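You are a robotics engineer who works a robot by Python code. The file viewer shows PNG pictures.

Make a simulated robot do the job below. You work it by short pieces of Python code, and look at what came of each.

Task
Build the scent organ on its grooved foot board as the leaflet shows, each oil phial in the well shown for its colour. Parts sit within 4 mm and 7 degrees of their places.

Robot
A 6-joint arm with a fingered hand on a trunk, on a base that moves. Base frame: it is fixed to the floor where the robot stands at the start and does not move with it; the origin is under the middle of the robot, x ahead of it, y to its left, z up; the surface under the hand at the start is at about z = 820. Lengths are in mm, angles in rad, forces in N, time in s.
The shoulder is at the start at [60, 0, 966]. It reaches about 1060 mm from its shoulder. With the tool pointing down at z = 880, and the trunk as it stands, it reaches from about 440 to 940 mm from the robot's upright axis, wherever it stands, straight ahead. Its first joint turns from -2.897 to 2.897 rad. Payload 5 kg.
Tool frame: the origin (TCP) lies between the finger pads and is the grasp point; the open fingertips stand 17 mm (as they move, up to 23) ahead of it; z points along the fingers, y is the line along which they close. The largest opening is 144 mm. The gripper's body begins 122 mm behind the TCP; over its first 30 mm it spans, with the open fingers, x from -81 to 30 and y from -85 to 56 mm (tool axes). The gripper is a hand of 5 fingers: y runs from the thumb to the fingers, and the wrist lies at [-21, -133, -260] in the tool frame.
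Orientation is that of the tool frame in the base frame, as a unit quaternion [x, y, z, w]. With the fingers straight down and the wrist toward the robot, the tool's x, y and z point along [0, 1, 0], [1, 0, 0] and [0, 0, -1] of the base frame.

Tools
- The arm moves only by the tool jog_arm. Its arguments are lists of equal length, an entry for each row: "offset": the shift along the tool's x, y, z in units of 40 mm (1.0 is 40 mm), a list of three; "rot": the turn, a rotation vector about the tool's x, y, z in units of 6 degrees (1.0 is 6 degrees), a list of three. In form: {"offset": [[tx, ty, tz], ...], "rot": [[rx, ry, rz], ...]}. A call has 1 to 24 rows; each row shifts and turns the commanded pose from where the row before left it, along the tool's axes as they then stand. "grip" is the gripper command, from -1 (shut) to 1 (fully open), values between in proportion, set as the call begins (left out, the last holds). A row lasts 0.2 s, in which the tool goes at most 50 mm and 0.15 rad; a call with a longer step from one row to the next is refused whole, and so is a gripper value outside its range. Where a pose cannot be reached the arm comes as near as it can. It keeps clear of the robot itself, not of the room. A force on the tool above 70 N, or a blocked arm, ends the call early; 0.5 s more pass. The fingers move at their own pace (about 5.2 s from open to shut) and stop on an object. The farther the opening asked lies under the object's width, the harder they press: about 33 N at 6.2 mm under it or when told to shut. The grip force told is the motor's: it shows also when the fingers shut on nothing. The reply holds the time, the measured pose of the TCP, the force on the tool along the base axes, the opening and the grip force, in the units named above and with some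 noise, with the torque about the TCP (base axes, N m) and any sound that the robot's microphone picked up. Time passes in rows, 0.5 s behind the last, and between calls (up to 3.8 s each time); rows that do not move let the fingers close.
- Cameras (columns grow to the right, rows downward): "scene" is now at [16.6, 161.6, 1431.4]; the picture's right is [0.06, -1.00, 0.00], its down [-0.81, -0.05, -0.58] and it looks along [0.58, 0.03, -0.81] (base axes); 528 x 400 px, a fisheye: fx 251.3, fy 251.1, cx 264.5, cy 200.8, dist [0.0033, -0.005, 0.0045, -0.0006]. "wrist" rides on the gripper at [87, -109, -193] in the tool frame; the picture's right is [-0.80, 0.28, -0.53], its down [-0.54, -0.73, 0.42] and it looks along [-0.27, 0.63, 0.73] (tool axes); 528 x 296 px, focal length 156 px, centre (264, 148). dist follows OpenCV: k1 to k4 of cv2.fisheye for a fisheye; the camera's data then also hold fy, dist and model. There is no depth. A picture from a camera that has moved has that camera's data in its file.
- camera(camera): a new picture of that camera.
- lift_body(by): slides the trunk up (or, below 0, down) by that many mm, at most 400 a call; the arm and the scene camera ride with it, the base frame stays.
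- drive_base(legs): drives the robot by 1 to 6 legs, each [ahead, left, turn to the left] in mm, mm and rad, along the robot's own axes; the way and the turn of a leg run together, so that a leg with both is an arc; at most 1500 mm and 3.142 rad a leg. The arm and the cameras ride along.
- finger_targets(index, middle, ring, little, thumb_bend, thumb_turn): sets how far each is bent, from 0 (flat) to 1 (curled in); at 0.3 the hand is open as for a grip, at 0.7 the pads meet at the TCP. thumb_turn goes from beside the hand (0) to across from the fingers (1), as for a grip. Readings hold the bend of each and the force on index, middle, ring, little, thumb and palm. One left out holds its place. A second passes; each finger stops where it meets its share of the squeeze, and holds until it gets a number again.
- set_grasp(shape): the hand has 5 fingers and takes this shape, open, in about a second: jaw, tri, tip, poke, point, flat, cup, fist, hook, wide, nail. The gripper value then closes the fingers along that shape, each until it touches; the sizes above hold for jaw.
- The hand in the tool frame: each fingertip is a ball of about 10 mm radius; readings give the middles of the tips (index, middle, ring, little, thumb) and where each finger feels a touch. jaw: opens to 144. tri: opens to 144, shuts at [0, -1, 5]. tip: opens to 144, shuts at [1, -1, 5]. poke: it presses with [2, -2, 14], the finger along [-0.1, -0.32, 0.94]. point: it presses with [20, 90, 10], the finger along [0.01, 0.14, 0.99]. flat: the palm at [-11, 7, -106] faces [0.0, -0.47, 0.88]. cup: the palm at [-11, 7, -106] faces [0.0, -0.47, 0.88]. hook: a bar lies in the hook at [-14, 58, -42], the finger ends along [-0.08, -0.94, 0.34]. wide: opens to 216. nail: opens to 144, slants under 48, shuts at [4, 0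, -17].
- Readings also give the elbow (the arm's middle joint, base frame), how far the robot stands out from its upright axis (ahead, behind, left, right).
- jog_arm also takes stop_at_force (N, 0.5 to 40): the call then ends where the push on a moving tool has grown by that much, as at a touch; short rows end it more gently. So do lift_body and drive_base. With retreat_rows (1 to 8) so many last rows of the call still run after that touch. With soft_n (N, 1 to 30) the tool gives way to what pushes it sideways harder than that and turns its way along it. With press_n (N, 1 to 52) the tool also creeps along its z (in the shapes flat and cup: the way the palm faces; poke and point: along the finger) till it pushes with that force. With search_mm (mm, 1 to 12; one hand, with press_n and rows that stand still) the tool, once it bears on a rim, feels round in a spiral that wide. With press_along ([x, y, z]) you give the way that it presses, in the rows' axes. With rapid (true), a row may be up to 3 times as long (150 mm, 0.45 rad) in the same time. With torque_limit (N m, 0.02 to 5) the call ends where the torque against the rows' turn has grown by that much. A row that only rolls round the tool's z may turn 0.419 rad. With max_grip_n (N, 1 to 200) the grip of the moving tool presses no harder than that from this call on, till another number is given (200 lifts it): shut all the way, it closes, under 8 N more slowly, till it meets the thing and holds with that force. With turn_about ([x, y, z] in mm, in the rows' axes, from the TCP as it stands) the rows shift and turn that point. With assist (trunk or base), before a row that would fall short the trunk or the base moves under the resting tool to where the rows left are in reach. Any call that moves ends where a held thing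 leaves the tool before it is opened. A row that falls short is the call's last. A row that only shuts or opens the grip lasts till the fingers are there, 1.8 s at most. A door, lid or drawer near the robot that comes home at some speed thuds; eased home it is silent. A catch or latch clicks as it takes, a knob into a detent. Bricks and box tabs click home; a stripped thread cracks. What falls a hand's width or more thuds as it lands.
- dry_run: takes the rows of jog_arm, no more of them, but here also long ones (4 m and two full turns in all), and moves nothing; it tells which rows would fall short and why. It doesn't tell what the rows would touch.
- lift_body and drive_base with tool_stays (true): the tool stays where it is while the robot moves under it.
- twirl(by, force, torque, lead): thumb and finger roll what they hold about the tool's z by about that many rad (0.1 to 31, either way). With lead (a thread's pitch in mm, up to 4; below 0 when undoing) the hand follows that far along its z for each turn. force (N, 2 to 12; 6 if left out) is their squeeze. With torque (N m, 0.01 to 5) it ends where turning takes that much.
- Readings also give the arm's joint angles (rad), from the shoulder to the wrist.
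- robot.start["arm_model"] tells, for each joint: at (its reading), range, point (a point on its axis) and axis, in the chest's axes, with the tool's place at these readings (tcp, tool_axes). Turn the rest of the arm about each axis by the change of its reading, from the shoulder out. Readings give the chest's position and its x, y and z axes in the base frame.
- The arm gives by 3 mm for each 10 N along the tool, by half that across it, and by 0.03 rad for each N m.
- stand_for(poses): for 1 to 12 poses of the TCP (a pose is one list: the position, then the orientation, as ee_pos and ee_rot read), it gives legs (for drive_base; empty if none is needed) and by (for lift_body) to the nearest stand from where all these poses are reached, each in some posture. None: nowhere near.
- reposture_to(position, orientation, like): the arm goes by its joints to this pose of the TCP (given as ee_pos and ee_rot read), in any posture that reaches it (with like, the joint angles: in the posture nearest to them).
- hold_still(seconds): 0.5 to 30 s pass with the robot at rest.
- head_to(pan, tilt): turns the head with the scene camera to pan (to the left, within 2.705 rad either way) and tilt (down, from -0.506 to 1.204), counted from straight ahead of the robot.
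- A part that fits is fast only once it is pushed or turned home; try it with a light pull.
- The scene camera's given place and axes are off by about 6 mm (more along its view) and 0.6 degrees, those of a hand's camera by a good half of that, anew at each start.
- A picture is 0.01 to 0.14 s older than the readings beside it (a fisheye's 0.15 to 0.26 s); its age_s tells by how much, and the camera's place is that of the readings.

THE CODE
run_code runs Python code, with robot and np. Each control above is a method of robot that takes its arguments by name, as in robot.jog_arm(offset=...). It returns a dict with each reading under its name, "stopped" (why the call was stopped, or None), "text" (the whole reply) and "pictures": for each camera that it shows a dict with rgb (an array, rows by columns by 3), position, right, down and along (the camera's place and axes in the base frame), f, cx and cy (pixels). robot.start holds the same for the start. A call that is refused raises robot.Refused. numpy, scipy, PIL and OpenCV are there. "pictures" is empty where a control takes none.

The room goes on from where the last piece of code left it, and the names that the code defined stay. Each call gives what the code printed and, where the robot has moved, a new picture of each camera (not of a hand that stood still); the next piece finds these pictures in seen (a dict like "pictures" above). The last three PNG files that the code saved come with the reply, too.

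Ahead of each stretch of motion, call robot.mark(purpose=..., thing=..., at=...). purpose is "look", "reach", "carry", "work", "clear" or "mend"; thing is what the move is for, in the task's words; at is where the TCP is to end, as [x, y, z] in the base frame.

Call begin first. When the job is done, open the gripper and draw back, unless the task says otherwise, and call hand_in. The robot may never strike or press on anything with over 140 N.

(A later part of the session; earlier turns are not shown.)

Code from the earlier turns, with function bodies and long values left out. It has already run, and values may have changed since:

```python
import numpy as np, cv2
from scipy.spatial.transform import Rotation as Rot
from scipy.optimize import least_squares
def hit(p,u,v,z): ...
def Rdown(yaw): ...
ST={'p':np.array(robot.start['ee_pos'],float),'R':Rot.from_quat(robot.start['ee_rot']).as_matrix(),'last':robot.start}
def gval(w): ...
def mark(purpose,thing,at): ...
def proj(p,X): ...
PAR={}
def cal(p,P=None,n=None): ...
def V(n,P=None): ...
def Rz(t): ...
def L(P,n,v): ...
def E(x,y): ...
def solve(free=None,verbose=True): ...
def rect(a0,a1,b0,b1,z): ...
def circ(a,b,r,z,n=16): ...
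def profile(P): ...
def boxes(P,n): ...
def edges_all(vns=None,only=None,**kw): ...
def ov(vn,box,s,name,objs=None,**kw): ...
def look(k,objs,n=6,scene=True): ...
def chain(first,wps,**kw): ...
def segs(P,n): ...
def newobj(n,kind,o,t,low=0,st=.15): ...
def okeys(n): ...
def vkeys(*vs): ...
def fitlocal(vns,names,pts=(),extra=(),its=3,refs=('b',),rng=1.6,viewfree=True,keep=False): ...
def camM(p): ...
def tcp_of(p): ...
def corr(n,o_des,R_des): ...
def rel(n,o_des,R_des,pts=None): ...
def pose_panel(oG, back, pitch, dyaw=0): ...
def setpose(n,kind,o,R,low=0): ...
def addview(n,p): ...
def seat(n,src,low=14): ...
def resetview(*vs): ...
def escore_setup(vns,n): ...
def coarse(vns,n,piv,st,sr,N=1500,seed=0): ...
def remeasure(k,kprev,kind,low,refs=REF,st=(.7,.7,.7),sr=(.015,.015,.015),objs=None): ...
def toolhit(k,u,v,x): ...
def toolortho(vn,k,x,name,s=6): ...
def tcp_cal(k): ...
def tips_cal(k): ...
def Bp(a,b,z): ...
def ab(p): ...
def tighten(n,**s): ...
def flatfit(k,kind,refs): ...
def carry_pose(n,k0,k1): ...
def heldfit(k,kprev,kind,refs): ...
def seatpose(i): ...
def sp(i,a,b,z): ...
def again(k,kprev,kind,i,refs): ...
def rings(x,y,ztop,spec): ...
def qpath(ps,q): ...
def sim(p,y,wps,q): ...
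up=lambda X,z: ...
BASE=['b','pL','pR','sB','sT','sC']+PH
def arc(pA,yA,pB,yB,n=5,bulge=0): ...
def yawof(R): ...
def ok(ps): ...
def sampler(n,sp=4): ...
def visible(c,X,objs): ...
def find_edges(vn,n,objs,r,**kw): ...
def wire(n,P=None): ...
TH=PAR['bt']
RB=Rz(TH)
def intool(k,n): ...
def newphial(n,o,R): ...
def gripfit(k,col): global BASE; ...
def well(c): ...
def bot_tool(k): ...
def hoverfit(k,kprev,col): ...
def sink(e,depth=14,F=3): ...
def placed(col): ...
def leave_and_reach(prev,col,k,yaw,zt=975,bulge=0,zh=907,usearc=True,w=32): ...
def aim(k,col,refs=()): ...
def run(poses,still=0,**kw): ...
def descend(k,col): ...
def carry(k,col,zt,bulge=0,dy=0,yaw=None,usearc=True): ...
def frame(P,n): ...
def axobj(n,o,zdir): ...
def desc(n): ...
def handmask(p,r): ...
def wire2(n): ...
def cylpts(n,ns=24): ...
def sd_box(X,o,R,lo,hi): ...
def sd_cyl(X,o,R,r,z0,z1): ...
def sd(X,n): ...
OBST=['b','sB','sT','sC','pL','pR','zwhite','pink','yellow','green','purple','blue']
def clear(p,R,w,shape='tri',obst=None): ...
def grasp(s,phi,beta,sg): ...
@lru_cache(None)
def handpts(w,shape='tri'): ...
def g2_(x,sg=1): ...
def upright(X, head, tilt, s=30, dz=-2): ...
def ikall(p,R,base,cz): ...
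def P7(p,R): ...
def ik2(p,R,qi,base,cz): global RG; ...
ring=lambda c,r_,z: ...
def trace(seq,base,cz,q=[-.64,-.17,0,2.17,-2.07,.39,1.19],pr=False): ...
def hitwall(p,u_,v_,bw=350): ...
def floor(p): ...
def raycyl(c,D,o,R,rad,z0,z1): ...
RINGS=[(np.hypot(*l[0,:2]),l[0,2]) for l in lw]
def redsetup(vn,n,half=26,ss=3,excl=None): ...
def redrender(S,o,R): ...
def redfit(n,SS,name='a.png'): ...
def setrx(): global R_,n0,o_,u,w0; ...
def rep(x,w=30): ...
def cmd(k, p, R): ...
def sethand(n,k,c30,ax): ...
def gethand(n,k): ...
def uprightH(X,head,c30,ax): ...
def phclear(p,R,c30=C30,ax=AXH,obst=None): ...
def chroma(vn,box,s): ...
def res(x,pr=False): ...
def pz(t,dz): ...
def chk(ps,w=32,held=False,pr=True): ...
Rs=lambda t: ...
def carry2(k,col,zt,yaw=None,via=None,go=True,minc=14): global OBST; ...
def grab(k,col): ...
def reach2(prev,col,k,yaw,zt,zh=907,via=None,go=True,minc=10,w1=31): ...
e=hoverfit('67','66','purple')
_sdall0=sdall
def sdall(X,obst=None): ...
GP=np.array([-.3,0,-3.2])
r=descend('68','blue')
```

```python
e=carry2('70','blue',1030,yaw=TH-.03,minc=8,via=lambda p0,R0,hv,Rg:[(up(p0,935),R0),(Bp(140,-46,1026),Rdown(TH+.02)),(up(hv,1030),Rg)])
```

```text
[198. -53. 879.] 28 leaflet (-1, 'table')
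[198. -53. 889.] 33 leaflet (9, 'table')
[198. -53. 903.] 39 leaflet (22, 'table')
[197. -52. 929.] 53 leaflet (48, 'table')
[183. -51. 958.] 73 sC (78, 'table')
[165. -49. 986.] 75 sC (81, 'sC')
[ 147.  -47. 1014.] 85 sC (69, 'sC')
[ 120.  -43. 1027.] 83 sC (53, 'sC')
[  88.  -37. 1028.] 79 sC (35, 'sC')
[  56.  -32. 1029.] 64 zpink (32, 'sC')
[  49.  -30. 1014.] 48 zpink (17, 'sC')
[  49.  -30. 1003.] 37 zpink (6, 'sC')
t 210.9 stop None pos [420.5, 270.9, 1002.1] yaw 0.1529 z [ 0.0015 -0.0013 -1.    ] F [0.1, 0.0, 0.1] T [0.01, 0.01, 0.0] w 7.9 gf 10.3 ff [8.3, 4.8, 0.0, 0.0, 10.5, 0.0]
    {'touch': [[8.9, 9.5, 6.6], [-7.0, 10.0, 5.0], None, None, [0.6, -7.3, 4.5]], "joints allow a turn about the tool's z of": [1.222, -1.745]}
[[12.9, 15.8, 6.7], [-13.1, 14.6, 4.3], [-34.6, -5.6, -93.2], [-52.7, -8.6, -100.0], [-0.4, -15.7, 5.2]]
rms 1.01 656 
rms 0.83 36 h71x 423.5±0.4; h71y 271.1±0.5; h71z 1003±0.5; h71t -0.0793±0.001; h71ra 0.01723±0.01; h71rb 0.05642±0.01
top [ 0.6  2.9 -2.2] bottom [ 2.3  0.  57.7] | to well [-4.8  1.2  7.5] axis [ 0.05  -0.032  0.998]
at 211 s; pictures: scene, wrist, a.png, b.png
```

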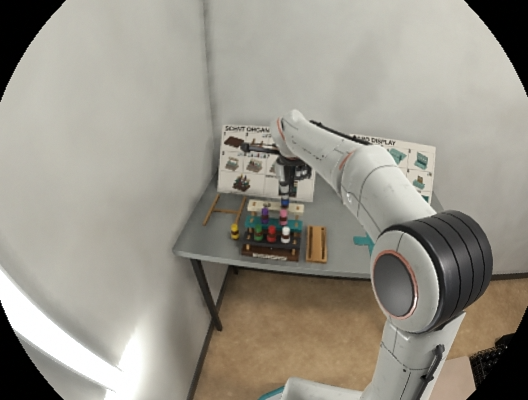

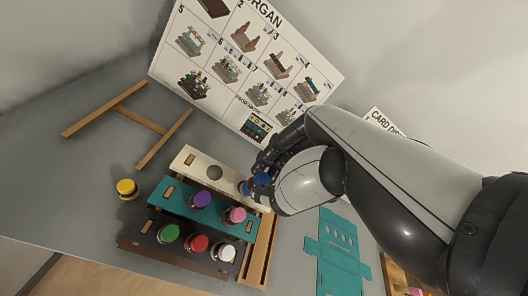

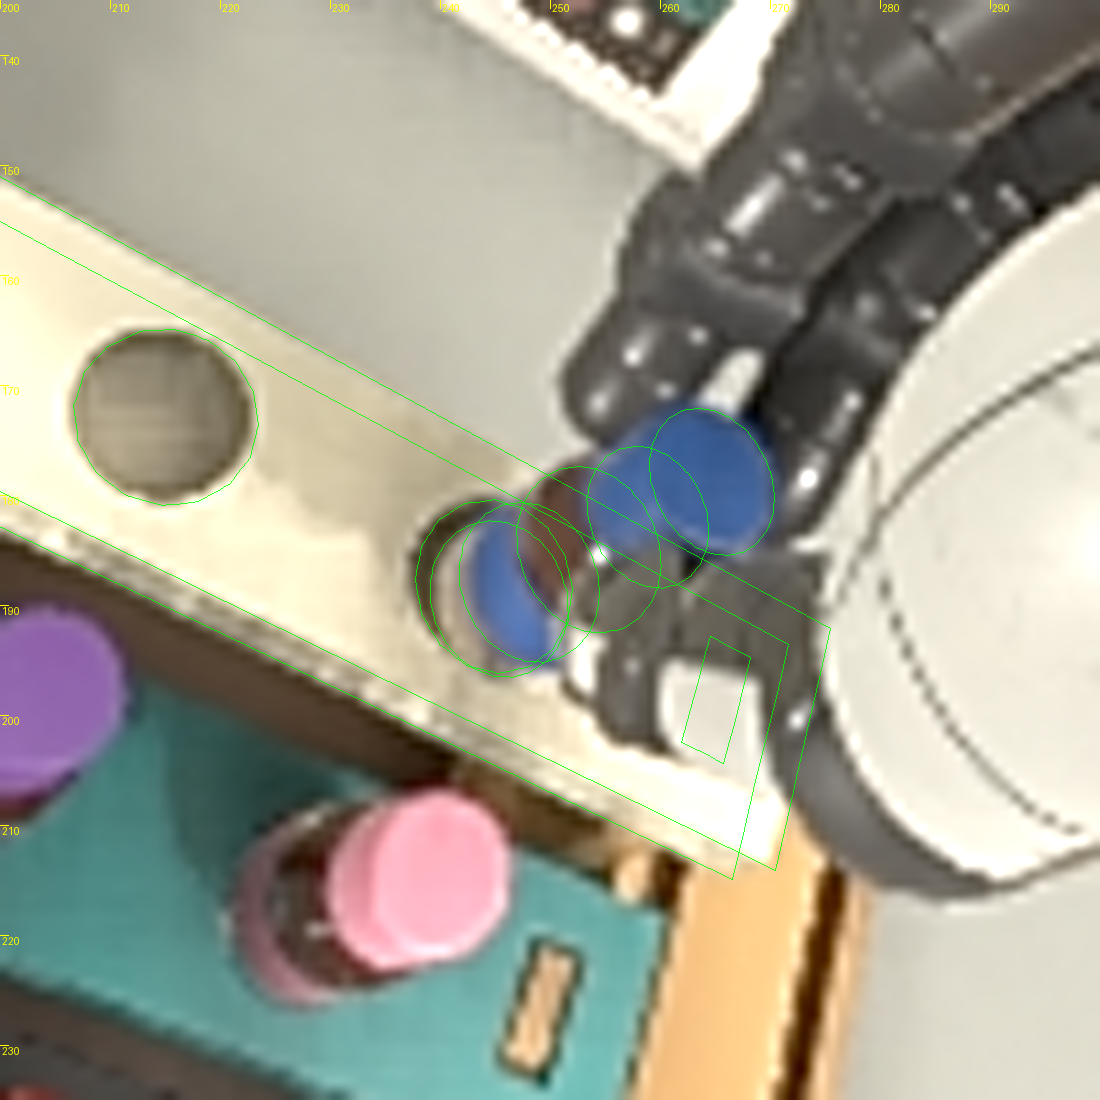

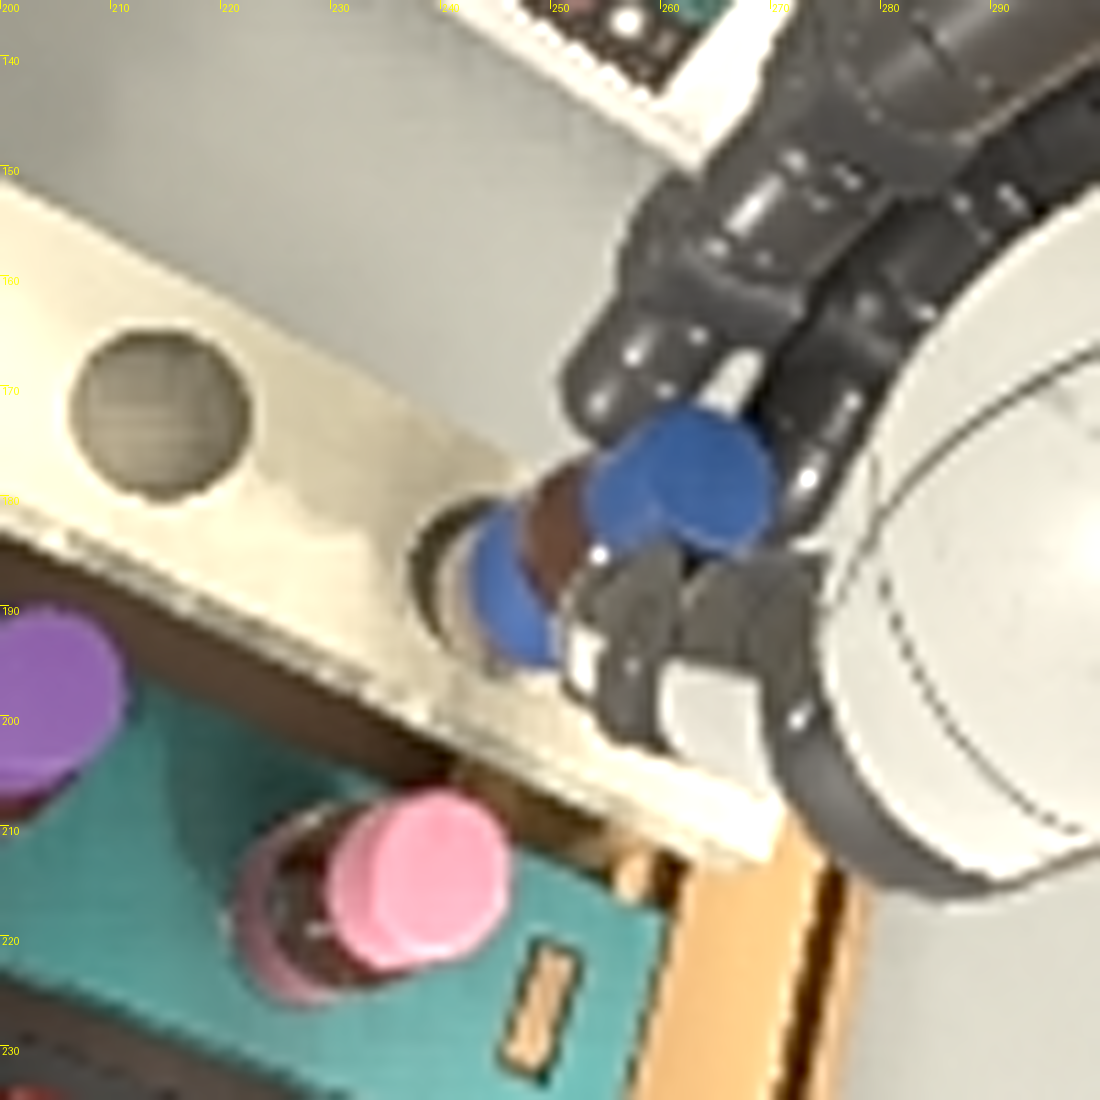

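```python
def footfit(k,col,lo,hi):
    n='h'+k; p=V('W'+k); o=frame(PAR,n)[0]; th=np.linspace(0,2*np.pi,200); cs=np.stack([np.cos(th),np.sin(th),0*th],1)
    def res(x):
        R=Rot.from_rotvec([x[0],x[1],0]).as_matrix(); out=[]
        for i,P_ in((3,lo),(2,hi)):
            cv=proj(p,o+(cs*RINGS[i][0]+[0,0,RINGS[i][1]])@R.T).astype(np.float32); out+=[cv2.pointPolygonTest(cv*10-2000,(q[0]*10-2000,q[1]*10-2000),True)/10 for q in P_]
        return np.array(out)
    rs=least_squares(res,[0,0.],jac=lambda x:np.stack([(res(x+d)-res(x-d))/.008 for d in np.eye(2)*.004],1)); print(rs.fun.round(2))
    return o+Rot.from_rotvec([*rs.x,0]).apply([0,0,-60])
ft=footfit('71','blue',[(242.7,187),(243.4,183.3),(244.3,192.3),(248,195.6),(246,181)],[(247.3,183),(248,187),(250.5,190.3)])
wy=hit(V('W71'),214.6,172.7,935.8); print('left well seen-model',RB.T@(wy-well('yellow')))
e=ft-well('blue')-(wy-well('yellow'))*[1,1,0]; print(RB.T@e)
r=sink(e,depth=14); e=hoverfit('72','71','blue')
```

```text
[ 0.24 -0.15  0.1  -0.53 -0.22 -0.15  0.05  0.35]
left well seen-model [-0.49922991  1.10548223  0.01506592]
[-3.63538341 -1.69649238  7.451051  ]
t 213.6 stop stopped in row 9: the force on the tool changed by as much as was asked; the commanded pose now lies on the row's line, as far along as the tool got pos [427.2, 275.5, 982.7] yaw 0.1529 z [ 0.0015 -0.0013 -1.    ] F [-0.1, -0.2, 1.1] T [0.01, 0.01, -0.01] w 8.3 gf 9.8 ff [9.2, 4.0, 0.0, 0.0, 11.7, 0.0]
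    {'touch': [[10.0, 10.3, 5.6], [-6.5, 8.8, 4.8], None, None, [-0.3, -8.0, 4.9]], "joints allow a turn about the tool's z of": [1.396, -1.745], 'stopped in row 9': "the force on the tool changed by as much as was asked; the commanded pose now lies on the row's line, as far along as the tool got"}
rms 1.02 634 
rms 0.83 39 h72x 429.3±0.4; h72y 274.4±0.4; h72z 985.2±0.5; h72t -0.07986±0.001; h72ra -0.005927±0.01; h72rb 0.1033±0.01
top [ 1.   2.9 -2.3] bottom [ 2.  -3.1 57.4] | to well [ -1.6   2.7 -10.2] axis [ 0.101 -0.022  0.995]
at 214 s; pictures: scene, wrist, a.png, b.png
```

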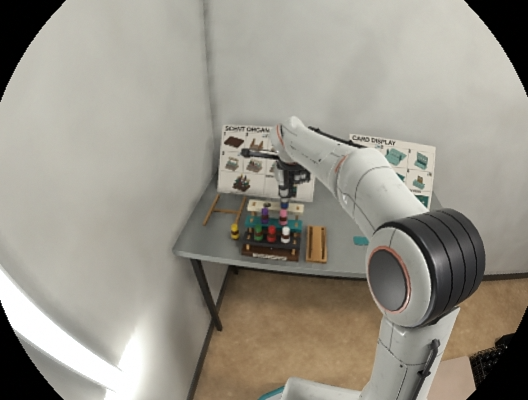

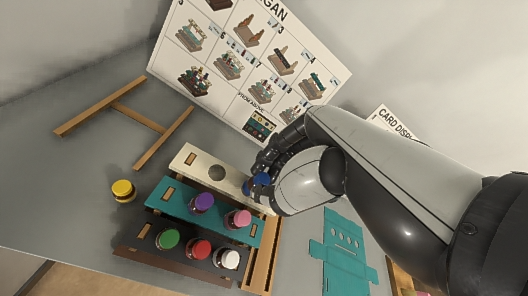

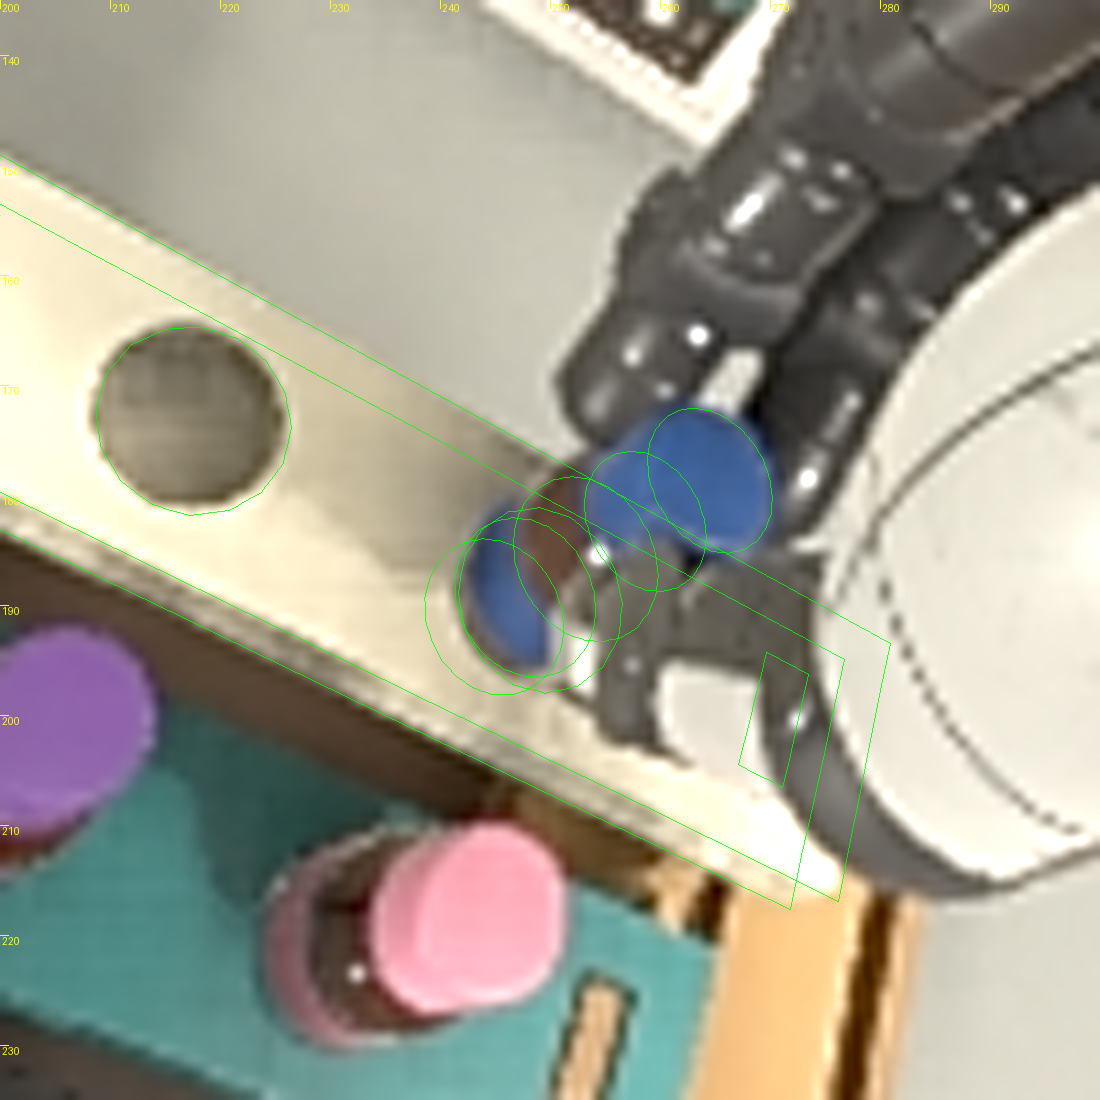

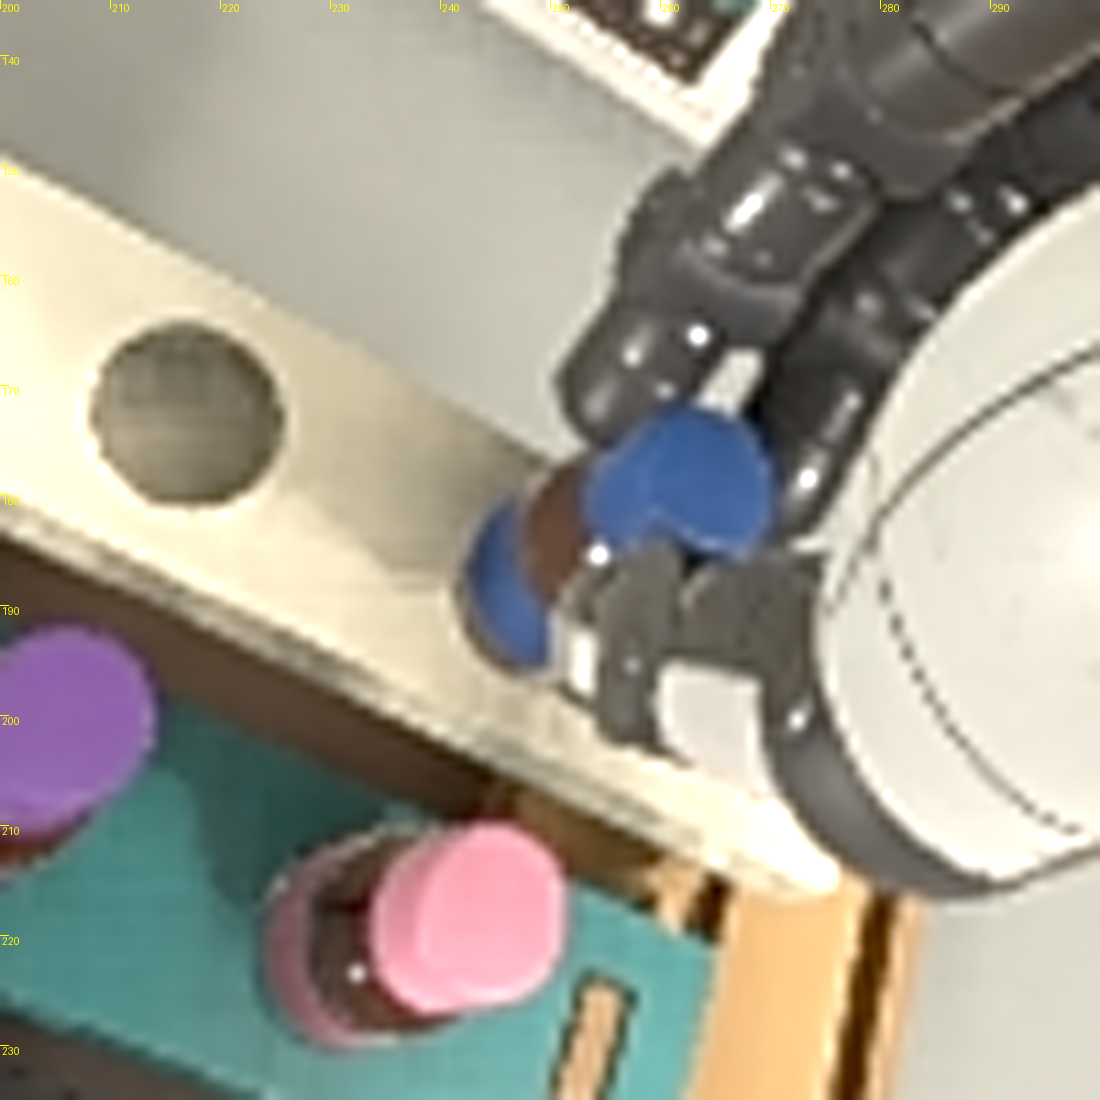

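```python
def Rlean(yaw,ln,pt=0): return Rdown(yaw)@Rot.from_rotvec([pt,ln,0]).as_matrix()
def gp(R): return np.array([-.3,0,5])+8.2*R.T@[0,0,1.]
for ln in(0,-.06,-.1,-.14):
    out=[]
    for dy in(-.3,-.2,-.15,-.1,0):
        Rg=Rlean(TH+dy,ln); g=frame(PAR,'yellow')[0]-Rg@gp(Rg); ob=[n for n in OBST if n!='yellow']
        c=min((clear(g+[0,0,h],Rg,31,obst=ob)[:2] for h in(0,8,15,22,30,50,70)),key=lambda c:c[0]); out.append((dy,round(c[0]),c[1]))
    print(ln,(RB.T@Rg[:,2]).round(2),out)
```

```text
0 [ 0.  0. -1.] [(-0.3, 3, 'sC'), (-0.2, 6, 'sC'), (-0.15, 4, 'sC'), (-0.1, 3, 'sC'), (0, 1, 'sC')]
-0.06 [ 0.   -0.06 -1.  ] [(-0.3, 5, 'sC'), (-0.2, 7, 'sC'), (-0.15, 5, 'sC'), (-0.1, 5, 'sC'), (0, 4, 'sC')]
-0.1 [ 0.  -0.1 -1. ] [(-0.3, 7, 'sC'), (-0.2, 7, 'sC'), (-0.15, 7, 'sC'), (-0.1, 6, 'sC'), (0, 6, 'sC')]
-0.14 [-0.   -0.14 -0.99] [(-0.3, 8, 'sC'), (-0.2, 9, 'sC'), (-0.15, 8, 'sC'), (-0.1, 8, 'sC'), (0, 8, 'sC')]
at 214 s; pictures: none, as the robot has not moved
```

```python
for ln,pt_ in((0,-.07),(0,-.1),(-.04,-.07),(-.04,-.1)):
    out=[]
    for dy in(-.3,-.2,-.15,-.1,0):
        Rg=Rlean(TH+dy,ln,pt_); g=frame(PAR,'yellow')[0]-Rg@gp(Rg); ob=[n for n in OBST if n!='yellow']
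        c=min((clear(g+[0,0,h],Rg,31,obst=ob)[:2] for h in(0,8,15,22,30,50,70)),key=lambda c:c[0]); out.append((dy,round(c[0]),c[1]))
    print(ln,pt_,(RB.T@Rg[:,2]).round(2),out)
```

```text
0 -0.07 [ 0.07  0.   -1.  ] [(-0.3, 3, 'sC'), (-0.2, 8, 'sC'), (-0.15, 9, 'sC'), (-0.1, 8, 'sC'), (0, 5, 'sC')]
0 -0.1 [ 0.1  0.  -1. ] [(-0.3, 4, 'sC'), (-0.2, 9, 'sC'), (-0.15, 11, 'sC'), (-0.1, 10, 'sC'), (0, 7, 'sC')]
-0.04 -0.07 [ 0.07 -0.04 -1.  ] [(-0.3, 5, 'sC'), (-0.2, 10, 'sC'), (-0.15, 10, 'sC'), (-0.1, 9, 'sC'), (0, 7, 'sC')]
-0.04 -0.1 [ 0.1  -0.04 -0.99] [(-0.3, 6, 'sC'), (-0.2, 10, 'sC'), (-0.15, 12, 'sC'), (-0.1, 11, 'sC'), (0, 9, 'sC')]
at 214 s; pictures: none, as the robot has not moved
```

```python
RY=Rlean(TH-.15,-.03,-.07); GP=gp(RY); g=frame(PAR,'yellow')[0]-RY@GP; p0,R0=ST['p'].copy(),ST['R'].copy()
setpose('zblue','phial',well('blue')+[0,0,51],np.eye(3)); OBST.append('zblue')
print('at release',{n:round(v,1) for n,v in clear(*tcp_cal('72'),31)[2].items() if v<25})
ps=chain([(p0+[0,0,h],R0) for h in (6,18)],[(up(p0,1030),R0),(up(g,1000),RY),(up(g,909),RY)],v=38,w=.13,blend=24)
hc=[clear(p_,R__,31) for p_,R__ in ps]
for (p_,R__),h in zip(ps,hc): print(ab(p_).round().tolist(),round(h[0]),h[1])
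assert len(ps)<=23 and ok(ps+[(g,RY)]) and min(h[0] for h in hc[2:])>=15
mark('clear','blue oil phial',up(p0,1030)); r=run([],still=1,grip=gval(31)); placed('blue'); assert r['width']>24
mark('reach','yellow oil phial',g); r=run(ps,still=1); print(r['fingertips']); assert not r['stopped']
look('73',BASE); aim('73','yellow',refs=['b','sB','sT','sC','zgreen','zred']); print([round(PAR[k],4) for k in vkeys('W73')], ab(frame(PAR,'yellow')[0]),'to go',RB.T@ST['R']@(intool('73','yellow')-GP))
```

```text
at release {'zpink': 16.8, 'zblue': 5.7}
[51.0, -28.0, 989.0] 5 zblue
[51.0, -28.0, 1001.0] 8 zblue
[51.0, -28.0, 1015.0] 19 zblue
[46.0, -15.0, 1028.0] 28 zblue
[33.0, 18.0, 1021.0] 30 zblue
[20.0, 52.0, 1015.0] 46 zpurple
[7.0, 85.0, 1009.0] 54 zpurple
[-5.0, 118.0, 1003.0] 55 sC
[-12.0, 134.0, 981.0] 42 sC
[-12.0, 134.0, 945.0] 19 sC
[-12.0, 134.0, 921.0] 13 sC
[-12.0, 134.0, 909.0] 13 sC
Traceback (most recent call last):
  File "code121", line 8, in <module>
    assert len(ps)<=23 and ok(ps+[(g,RY)]) and min(h[0] for h in hc[2:])>=15
           ^^^^^^^^^^^^^^^^^^^^^^^^^^^^^^^^^^^^^^^^^^^^^^^^^^^^^^^^^^^^^^^^^
AssertionError
at 214 s; pictures: scene, wrist
```

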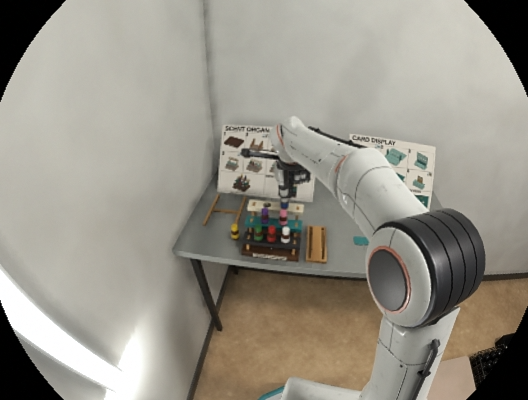

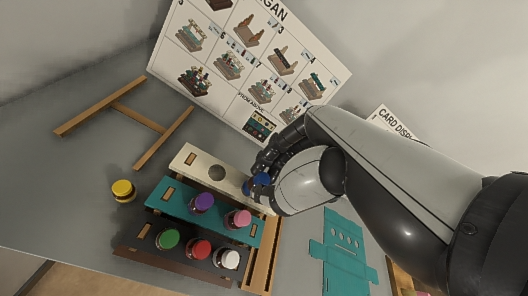

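```python
assert ok(ps+[(g,RY)])
mark('clear','blue oil phial',up(p0,1030)); r=run([],still=1,grip=gval(31)); placed('blue'); assert r['width']>24
mark('reach','yellow oil phial',g); r=run(ps,still=1); print(r['fingertips']); assert not r['stopped']
look('73',BASE); aim('73','yellow',refs=['b','sB','sT','sC','zgreen','zred']); print([round(PAR[k],4) for k in vkeys('W73')], ab(frame(PAR,'yellow')[0]),'to go',RB.T@ST['R']@(intool('73','yellow')-GP))
```

```text
t 215.1 stop None pos [427.3, 275.6, 982.4] yaw 0.1557 z [ 0.0015 -0.0013 -1.    ] F [1.0, 0.5, -0.5] T [0.01, -0.01, -0.01] w 29.4 gf 0.1 ff [0.0, 0.1, 0.0, 0.0, 0.0, 0.0]
    {'mean force': [-0.14, -0.13, 0.18], "joints allow a turn about the tool's z of": [1.396, -1.745]}
t 218.1 stop None pos [333.0, 420.6, 908.7] yaw 0.0436 z [ 0.0727 -0.0282 -0.997 ] F [1.1, -0.1, 0.0] T [-0.01, 0.03, 0.0] w 29.4 gf 0.0 ff [0.0, 0.0, 0.1, 0.1, 0.1, 0.0]
    {"joints allow a turn about the tool's z of": [1.047, -0.698]}
[[12.5, 26.1, 5.6], [-12.7, 24.6, 5.9], [-34.6, -10.9, -78.3], [-50.7, -11.8, -87.6], [-0.1, -26.7, 5.2]]
rms 0.86 105 
rms 0.65 56 yellowx 335.2±0.2; yellowy 423.2±0.2
[ 3.08316743 -0.45728067 30.03381718]
[np.float64(-0.7273), np.float64(-0.1137), np.float64(0.6754), np.float64(0.0022), np.float64(-0.0009), np.float64(0.0024)] [-11.3 134.4 879.4] to go [  1.67664098   2.40735499 -33.29462985]
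at 218 s; pictures: scene, wrist, a.png
```

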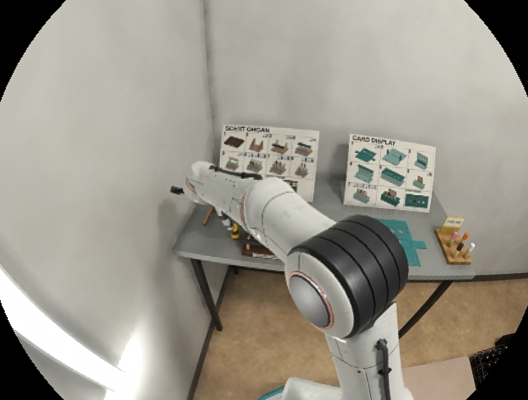

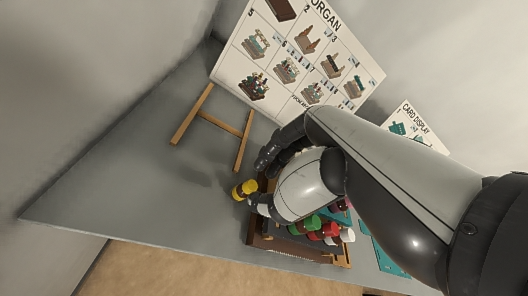

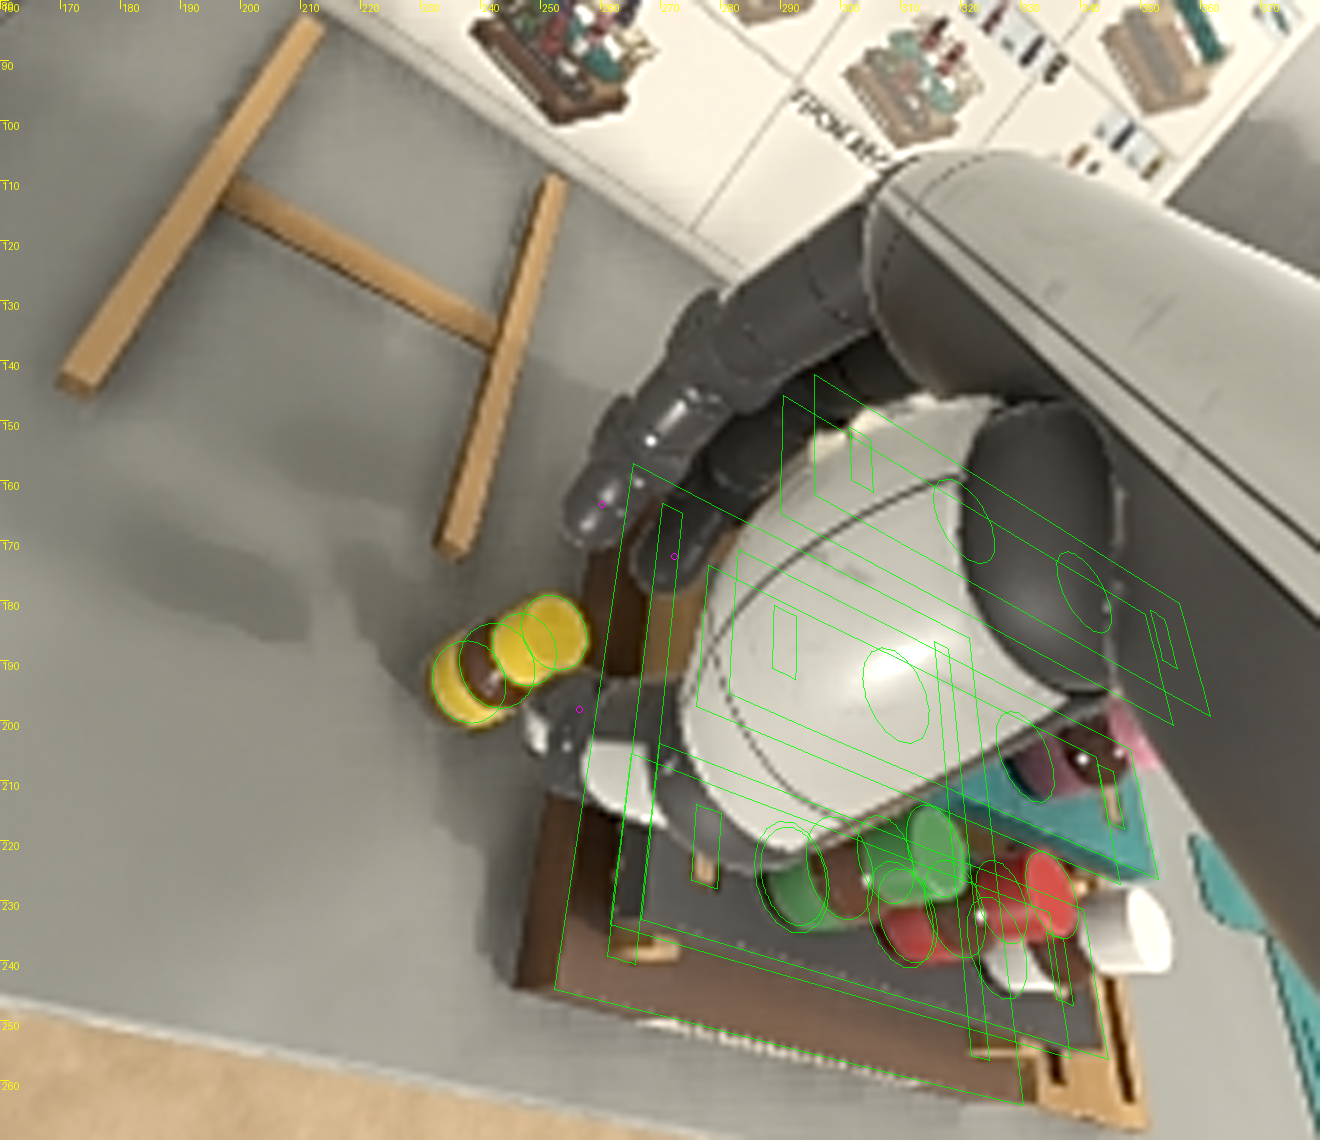

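```python
def grab(k,col):
    d=intool(k,col)-GP; d=d*(np.abs(d)>[1.3,1.6,2.5])
    r=run([(ST['p']+ST['R']@d,ST['R'])] if d.any() else [],still=4 if d.any() else 2,grip=-1,max_grip_n=9); print(r['fingertips'])
    gripfit(str(int(k)+1),col)
r=descend('73','yellow')
if not r['stopped'] and np.abs(intool('74','yellow')-GP).max()<3.5 and 'touch' not in r: grab('74','yellow')
```

```text
t 220.0 stop None pos [335.2, 423.1, 875.2] yaw 0.0436 z [ 0.0727 -0.0282 -0.997 ] F [-0.8, -0.1, -0.7] T [-0.01, 0.02, -0.01] w 29.4 gf 0.0 ff [0.0, 0.0, 0.0, 0.0, 0.0, 0.0]
    {"joints allow a turn about the tool's z of": [1.047, -0.698]}
rms 0.83 218 
[ 0.47837556 -0.04673102 -3.31330565]
t 221.7 stop None pos [335.5, 423.5, 875.8] yaw 0.0436 z [ 0.0727 -0.0282 -0.997 ] F [0.2, 0.1, 0.1] T [0.02, 0.03, 0.0] w 11.0 gf 9.2 ff [5.2, 5.0, 0.0, 0.0, 8.6, 0.0]
    {'mean force': [0.0, 0.23, 0.23], 'touch': [[6.5, 9.4, 5.7], [-7.8, 10.1, 4.9], None, None, [1.9, -8.5, 5.3]], "joints allow a turn about the tool's z of": [1.047, -0.698]}
[[11.8, 15.5, 5.6], [-11.9, 14.7, 5.1], [-35.3, -9.7, -88.2], [-51.1, -9.2, -96.0], [-0.1, -16.3, 3.8]]
rms 0.5 39 h75x 337.2±0.4; h75y 422±0.4; h75z 879.5±0.5; h75t 3.94e-08±0.001; h75ra -0.003151±0.01; h75rb -0.01192±0.01
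top [-0.7  2.  -2.4] bottom [ 0.9 -1.6 57.4]
at 222 s; pictures: scene, wrist, a.png, c.png
```

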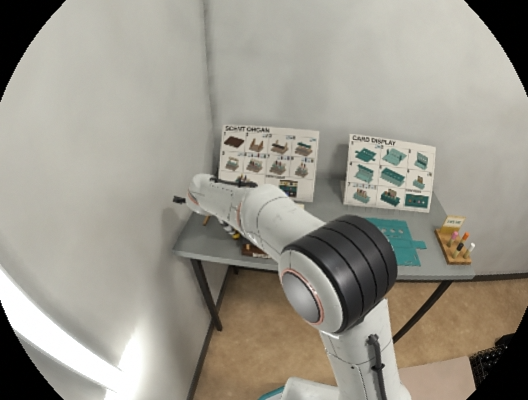

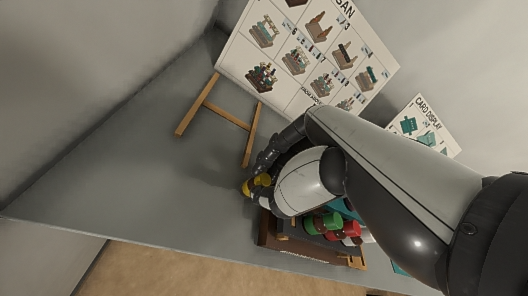

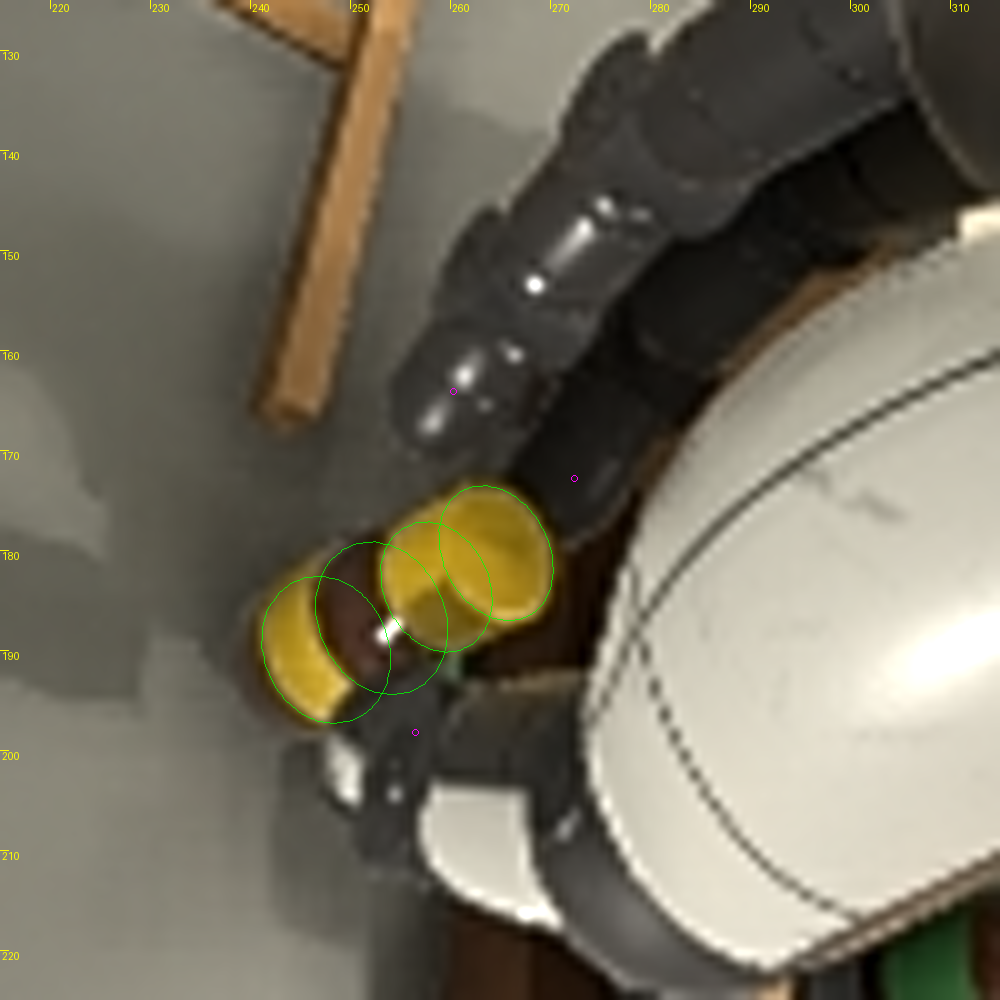

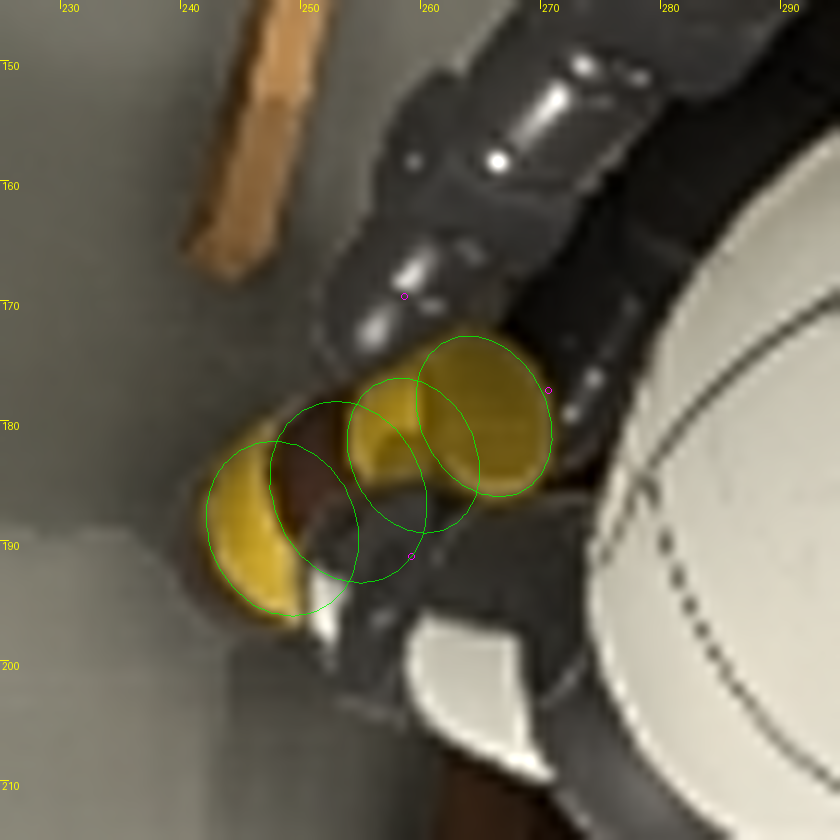

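```python
OBST=[n for n in OBST if n!='yellow']; p0,R0=ST['p'].copy(),ST['R'].copy(); Rg=Rlean(TH-.1,-.025,-.055); hv=well('yellow')-Rg@bot_tool('75')+[0,0,9]+RB@[-.5,1,0]
ps=chain([(p0+[0,0,h],R0) for h in (4,14)],[(up(p0,985),R0),(Bp(25,100,1033),Rg),(up(hv,1033),Rg),(hv,Rg)],v=32,w=.12,blend=22)
hc=[clear(p_,R__,14) for p_,R__ in ps]; pc=[phclear(p_,R__,np.array([0,0,27.]),np.array([0,0,-1.])) for p_,R__ in ps]
for (p_,_),h,c in zip(ps,hc,pc): print(ab(p_).round().tolist(),round(h[0]),h[1],c)
assert ok(ps+[(hv-[0,0,20],Rg)]) and min(c[0] for c in pc[3:-2])>=14 and min(h[0] for h in hc)>8
mark('carry','yellow oil phial',hv-[0,0,18]); r=run(ps,still=1); print(r['fingertips']); assert not r['stopped']
e=hoverfit('76','75','yellow')
```

```text
[-10.0, 137.0, 880.0] 10 sC (-1, 'table')
[-10.0, 137.0, 890.0] 13 sC (9, 'table')
[-10.0, 137.0, 901.0] 16 sC (21, 'table')
[-10.0, 137.0, 925.0] 17 sC (28, 'sT')
[-10.0, 137.0, 954.0] 28 sC (27, 'sT')
[-8.0, 134.0, 982.0] 44 sC (35, 'sT')
[4.0, 122.0, 1004.0] 57 sC (27, 'sC')
[18.0, 107.0, 1023.0] 74 sC (29, 'sC')
[30.0, 85.0, 1033.0] 76 zpurple (36, 'sC')
[38.0, 57.0, 1033.0] 66 zpurple (35, 'zpurple')
[46.0, 34.0, 1028.0] 47 zblue (32, 'sC')
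[47.0, 31.0, 1012.0] 35 zblue (16, 'sC')
[47.0, 31.0, 1002.0] 31 zblue (6, 'sC')
t 224.7 stop None pos [409.6, 330.4, 1002.8] yaw 0.0885 z [ 0.059  -0.0215 -0.998 ] F [0.1, -0.1, -1.0] T [-0.01, 0.0, 0.01] w 11.0 gf 8.6 ff [5.1, 4.9, 0.1, 0.0, 8.5, 0.0]
    {'touch': [[7.3, 9.3, 6.6], [-6.8, 9.9, 4.3], None, None, [0.7, -8.8, 4.6]], "joints allow a turn about the tool's z of": [1.047, -1.745]}
[[11.8, 15.5, 5.6], [-11.9, 14.7, 5.1], [-35.4, -6.9, -93.2], [-52.3, -7.9, -101.4], [-0.1, -16.3, 3.8]]
rms 0.96 509 
rms 0.73 39 h76x 411.9±0.4; h76y 329.2±0.4; h76z 1007±0.5; h76t 0.04362±0.001; h76ra 0.00659±0.01; h76rb 0.01316±0.01
top [-0.8  2.3 -2.4] bottom [ 1.3 -1.8 57.4] | to well [-3.2 -1.  10.8] axis [ 0.012 -0.008  1.   ]
at 225 s; pictures: scene, wrist, a.png, b.png
```

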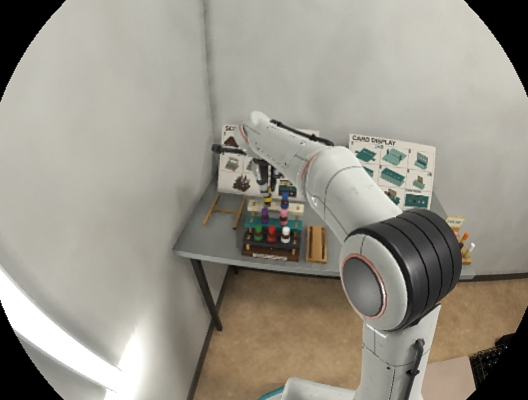

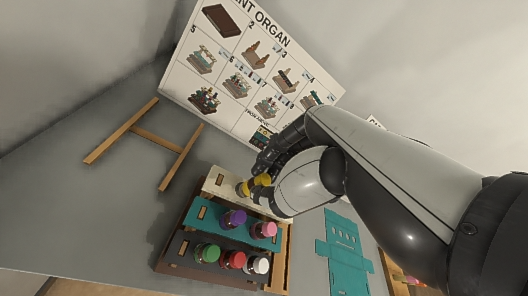

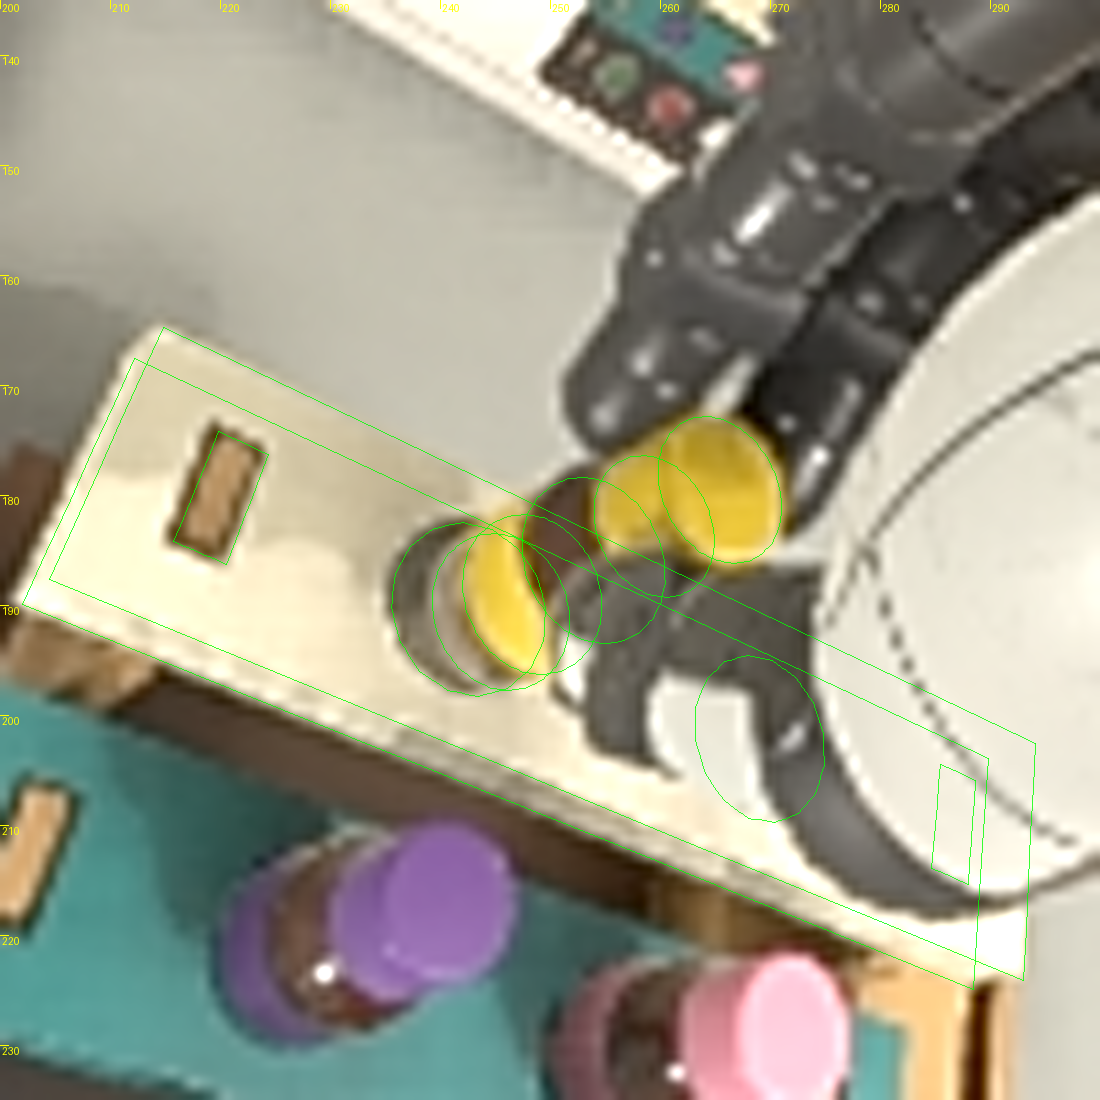

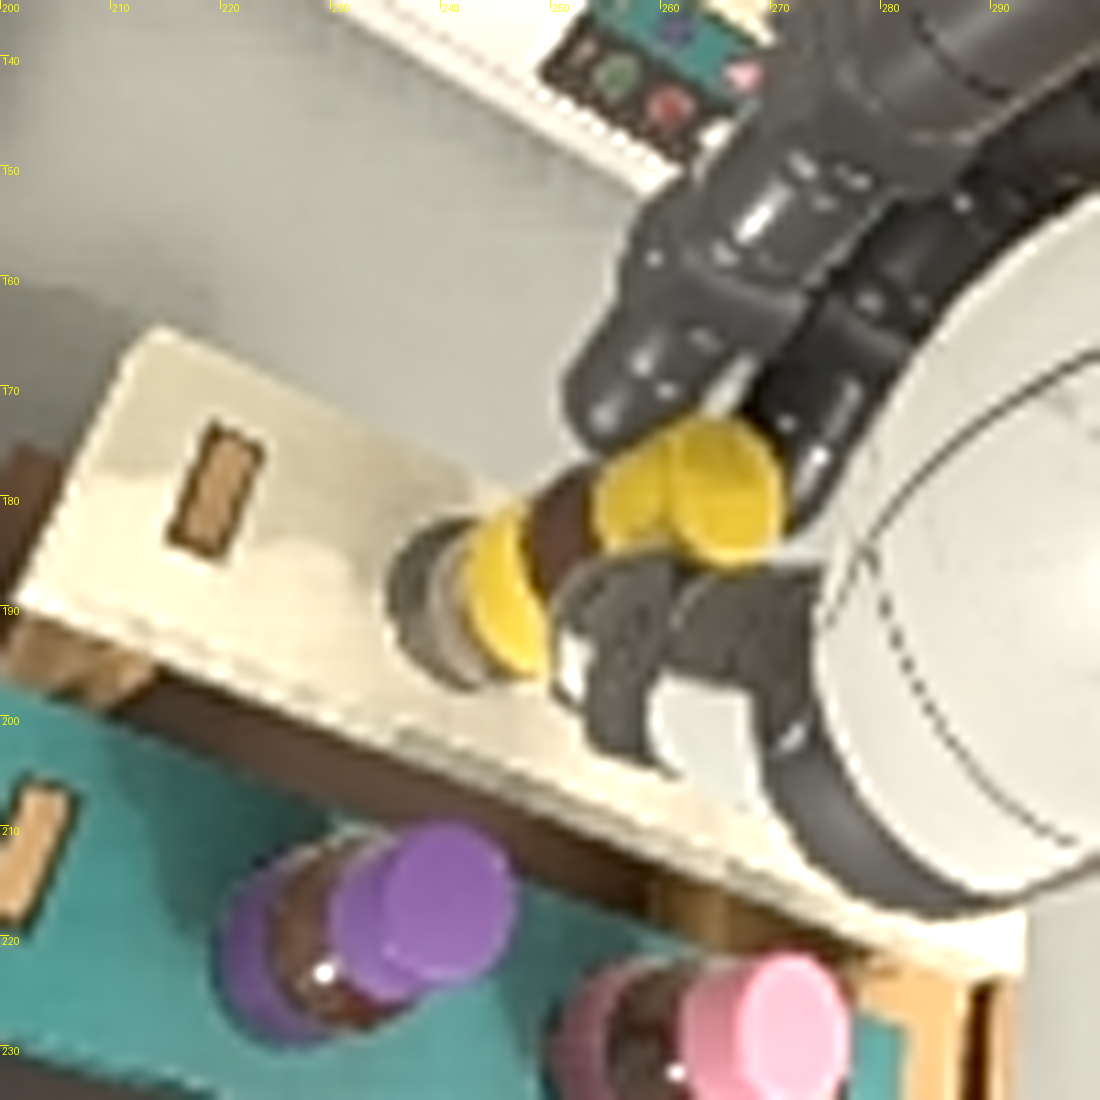

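```python
r=sink(RB@[-2.9,-1.5,10.8],depth=14); e=hoverfit('77','76','yellow')
```

```text
t 227.5 stop stopped in row 10: the force on the tool changed by as much as was asked; the commanded pose now lies on the row's line, as far along as the tool got pos [414.9, 333.5, 981.9] yaw 0.0885 z [ 0.059  -0.0215 -0.998 ] F [-0.3, -0.2, 1.2] T [-0.01, 0.02, 0.01] w 10.9 gf 8.3 ff [5.1, 5.2, 0.0, 0.0, 9.1, 0.1]
    {'touch': [[6.5, 9.2, 6.1], [-6.9, 9.4, 5.3], None, None, [1.0, -8.4, 4.8]], "joints allow a turn about the tool's z of": [1.047, -1.92], 'stopped in row 10': "the force on the tool changed by as much as was asked; the commanded pose now lies on the row's line, as far along as the tool got"}
rms 0.93 474 
rms 0.67 37 h77x 416.3±0.5; h77y 332.1±0.4; h77z 985.2±0.5; h77t 0.04061±0.001; h77ra 0.03306±0.01; h77rb 0.06654±0.01
top [-1.2  2.5 -2.4] bottom [ 2.6 -4.8 57. ] | to well [ -1.2   3.1 -10.4] axis [ 0.061 -0.043  0.997]
at 227 s; pictures: scene, wrist, a.png, b.png
```

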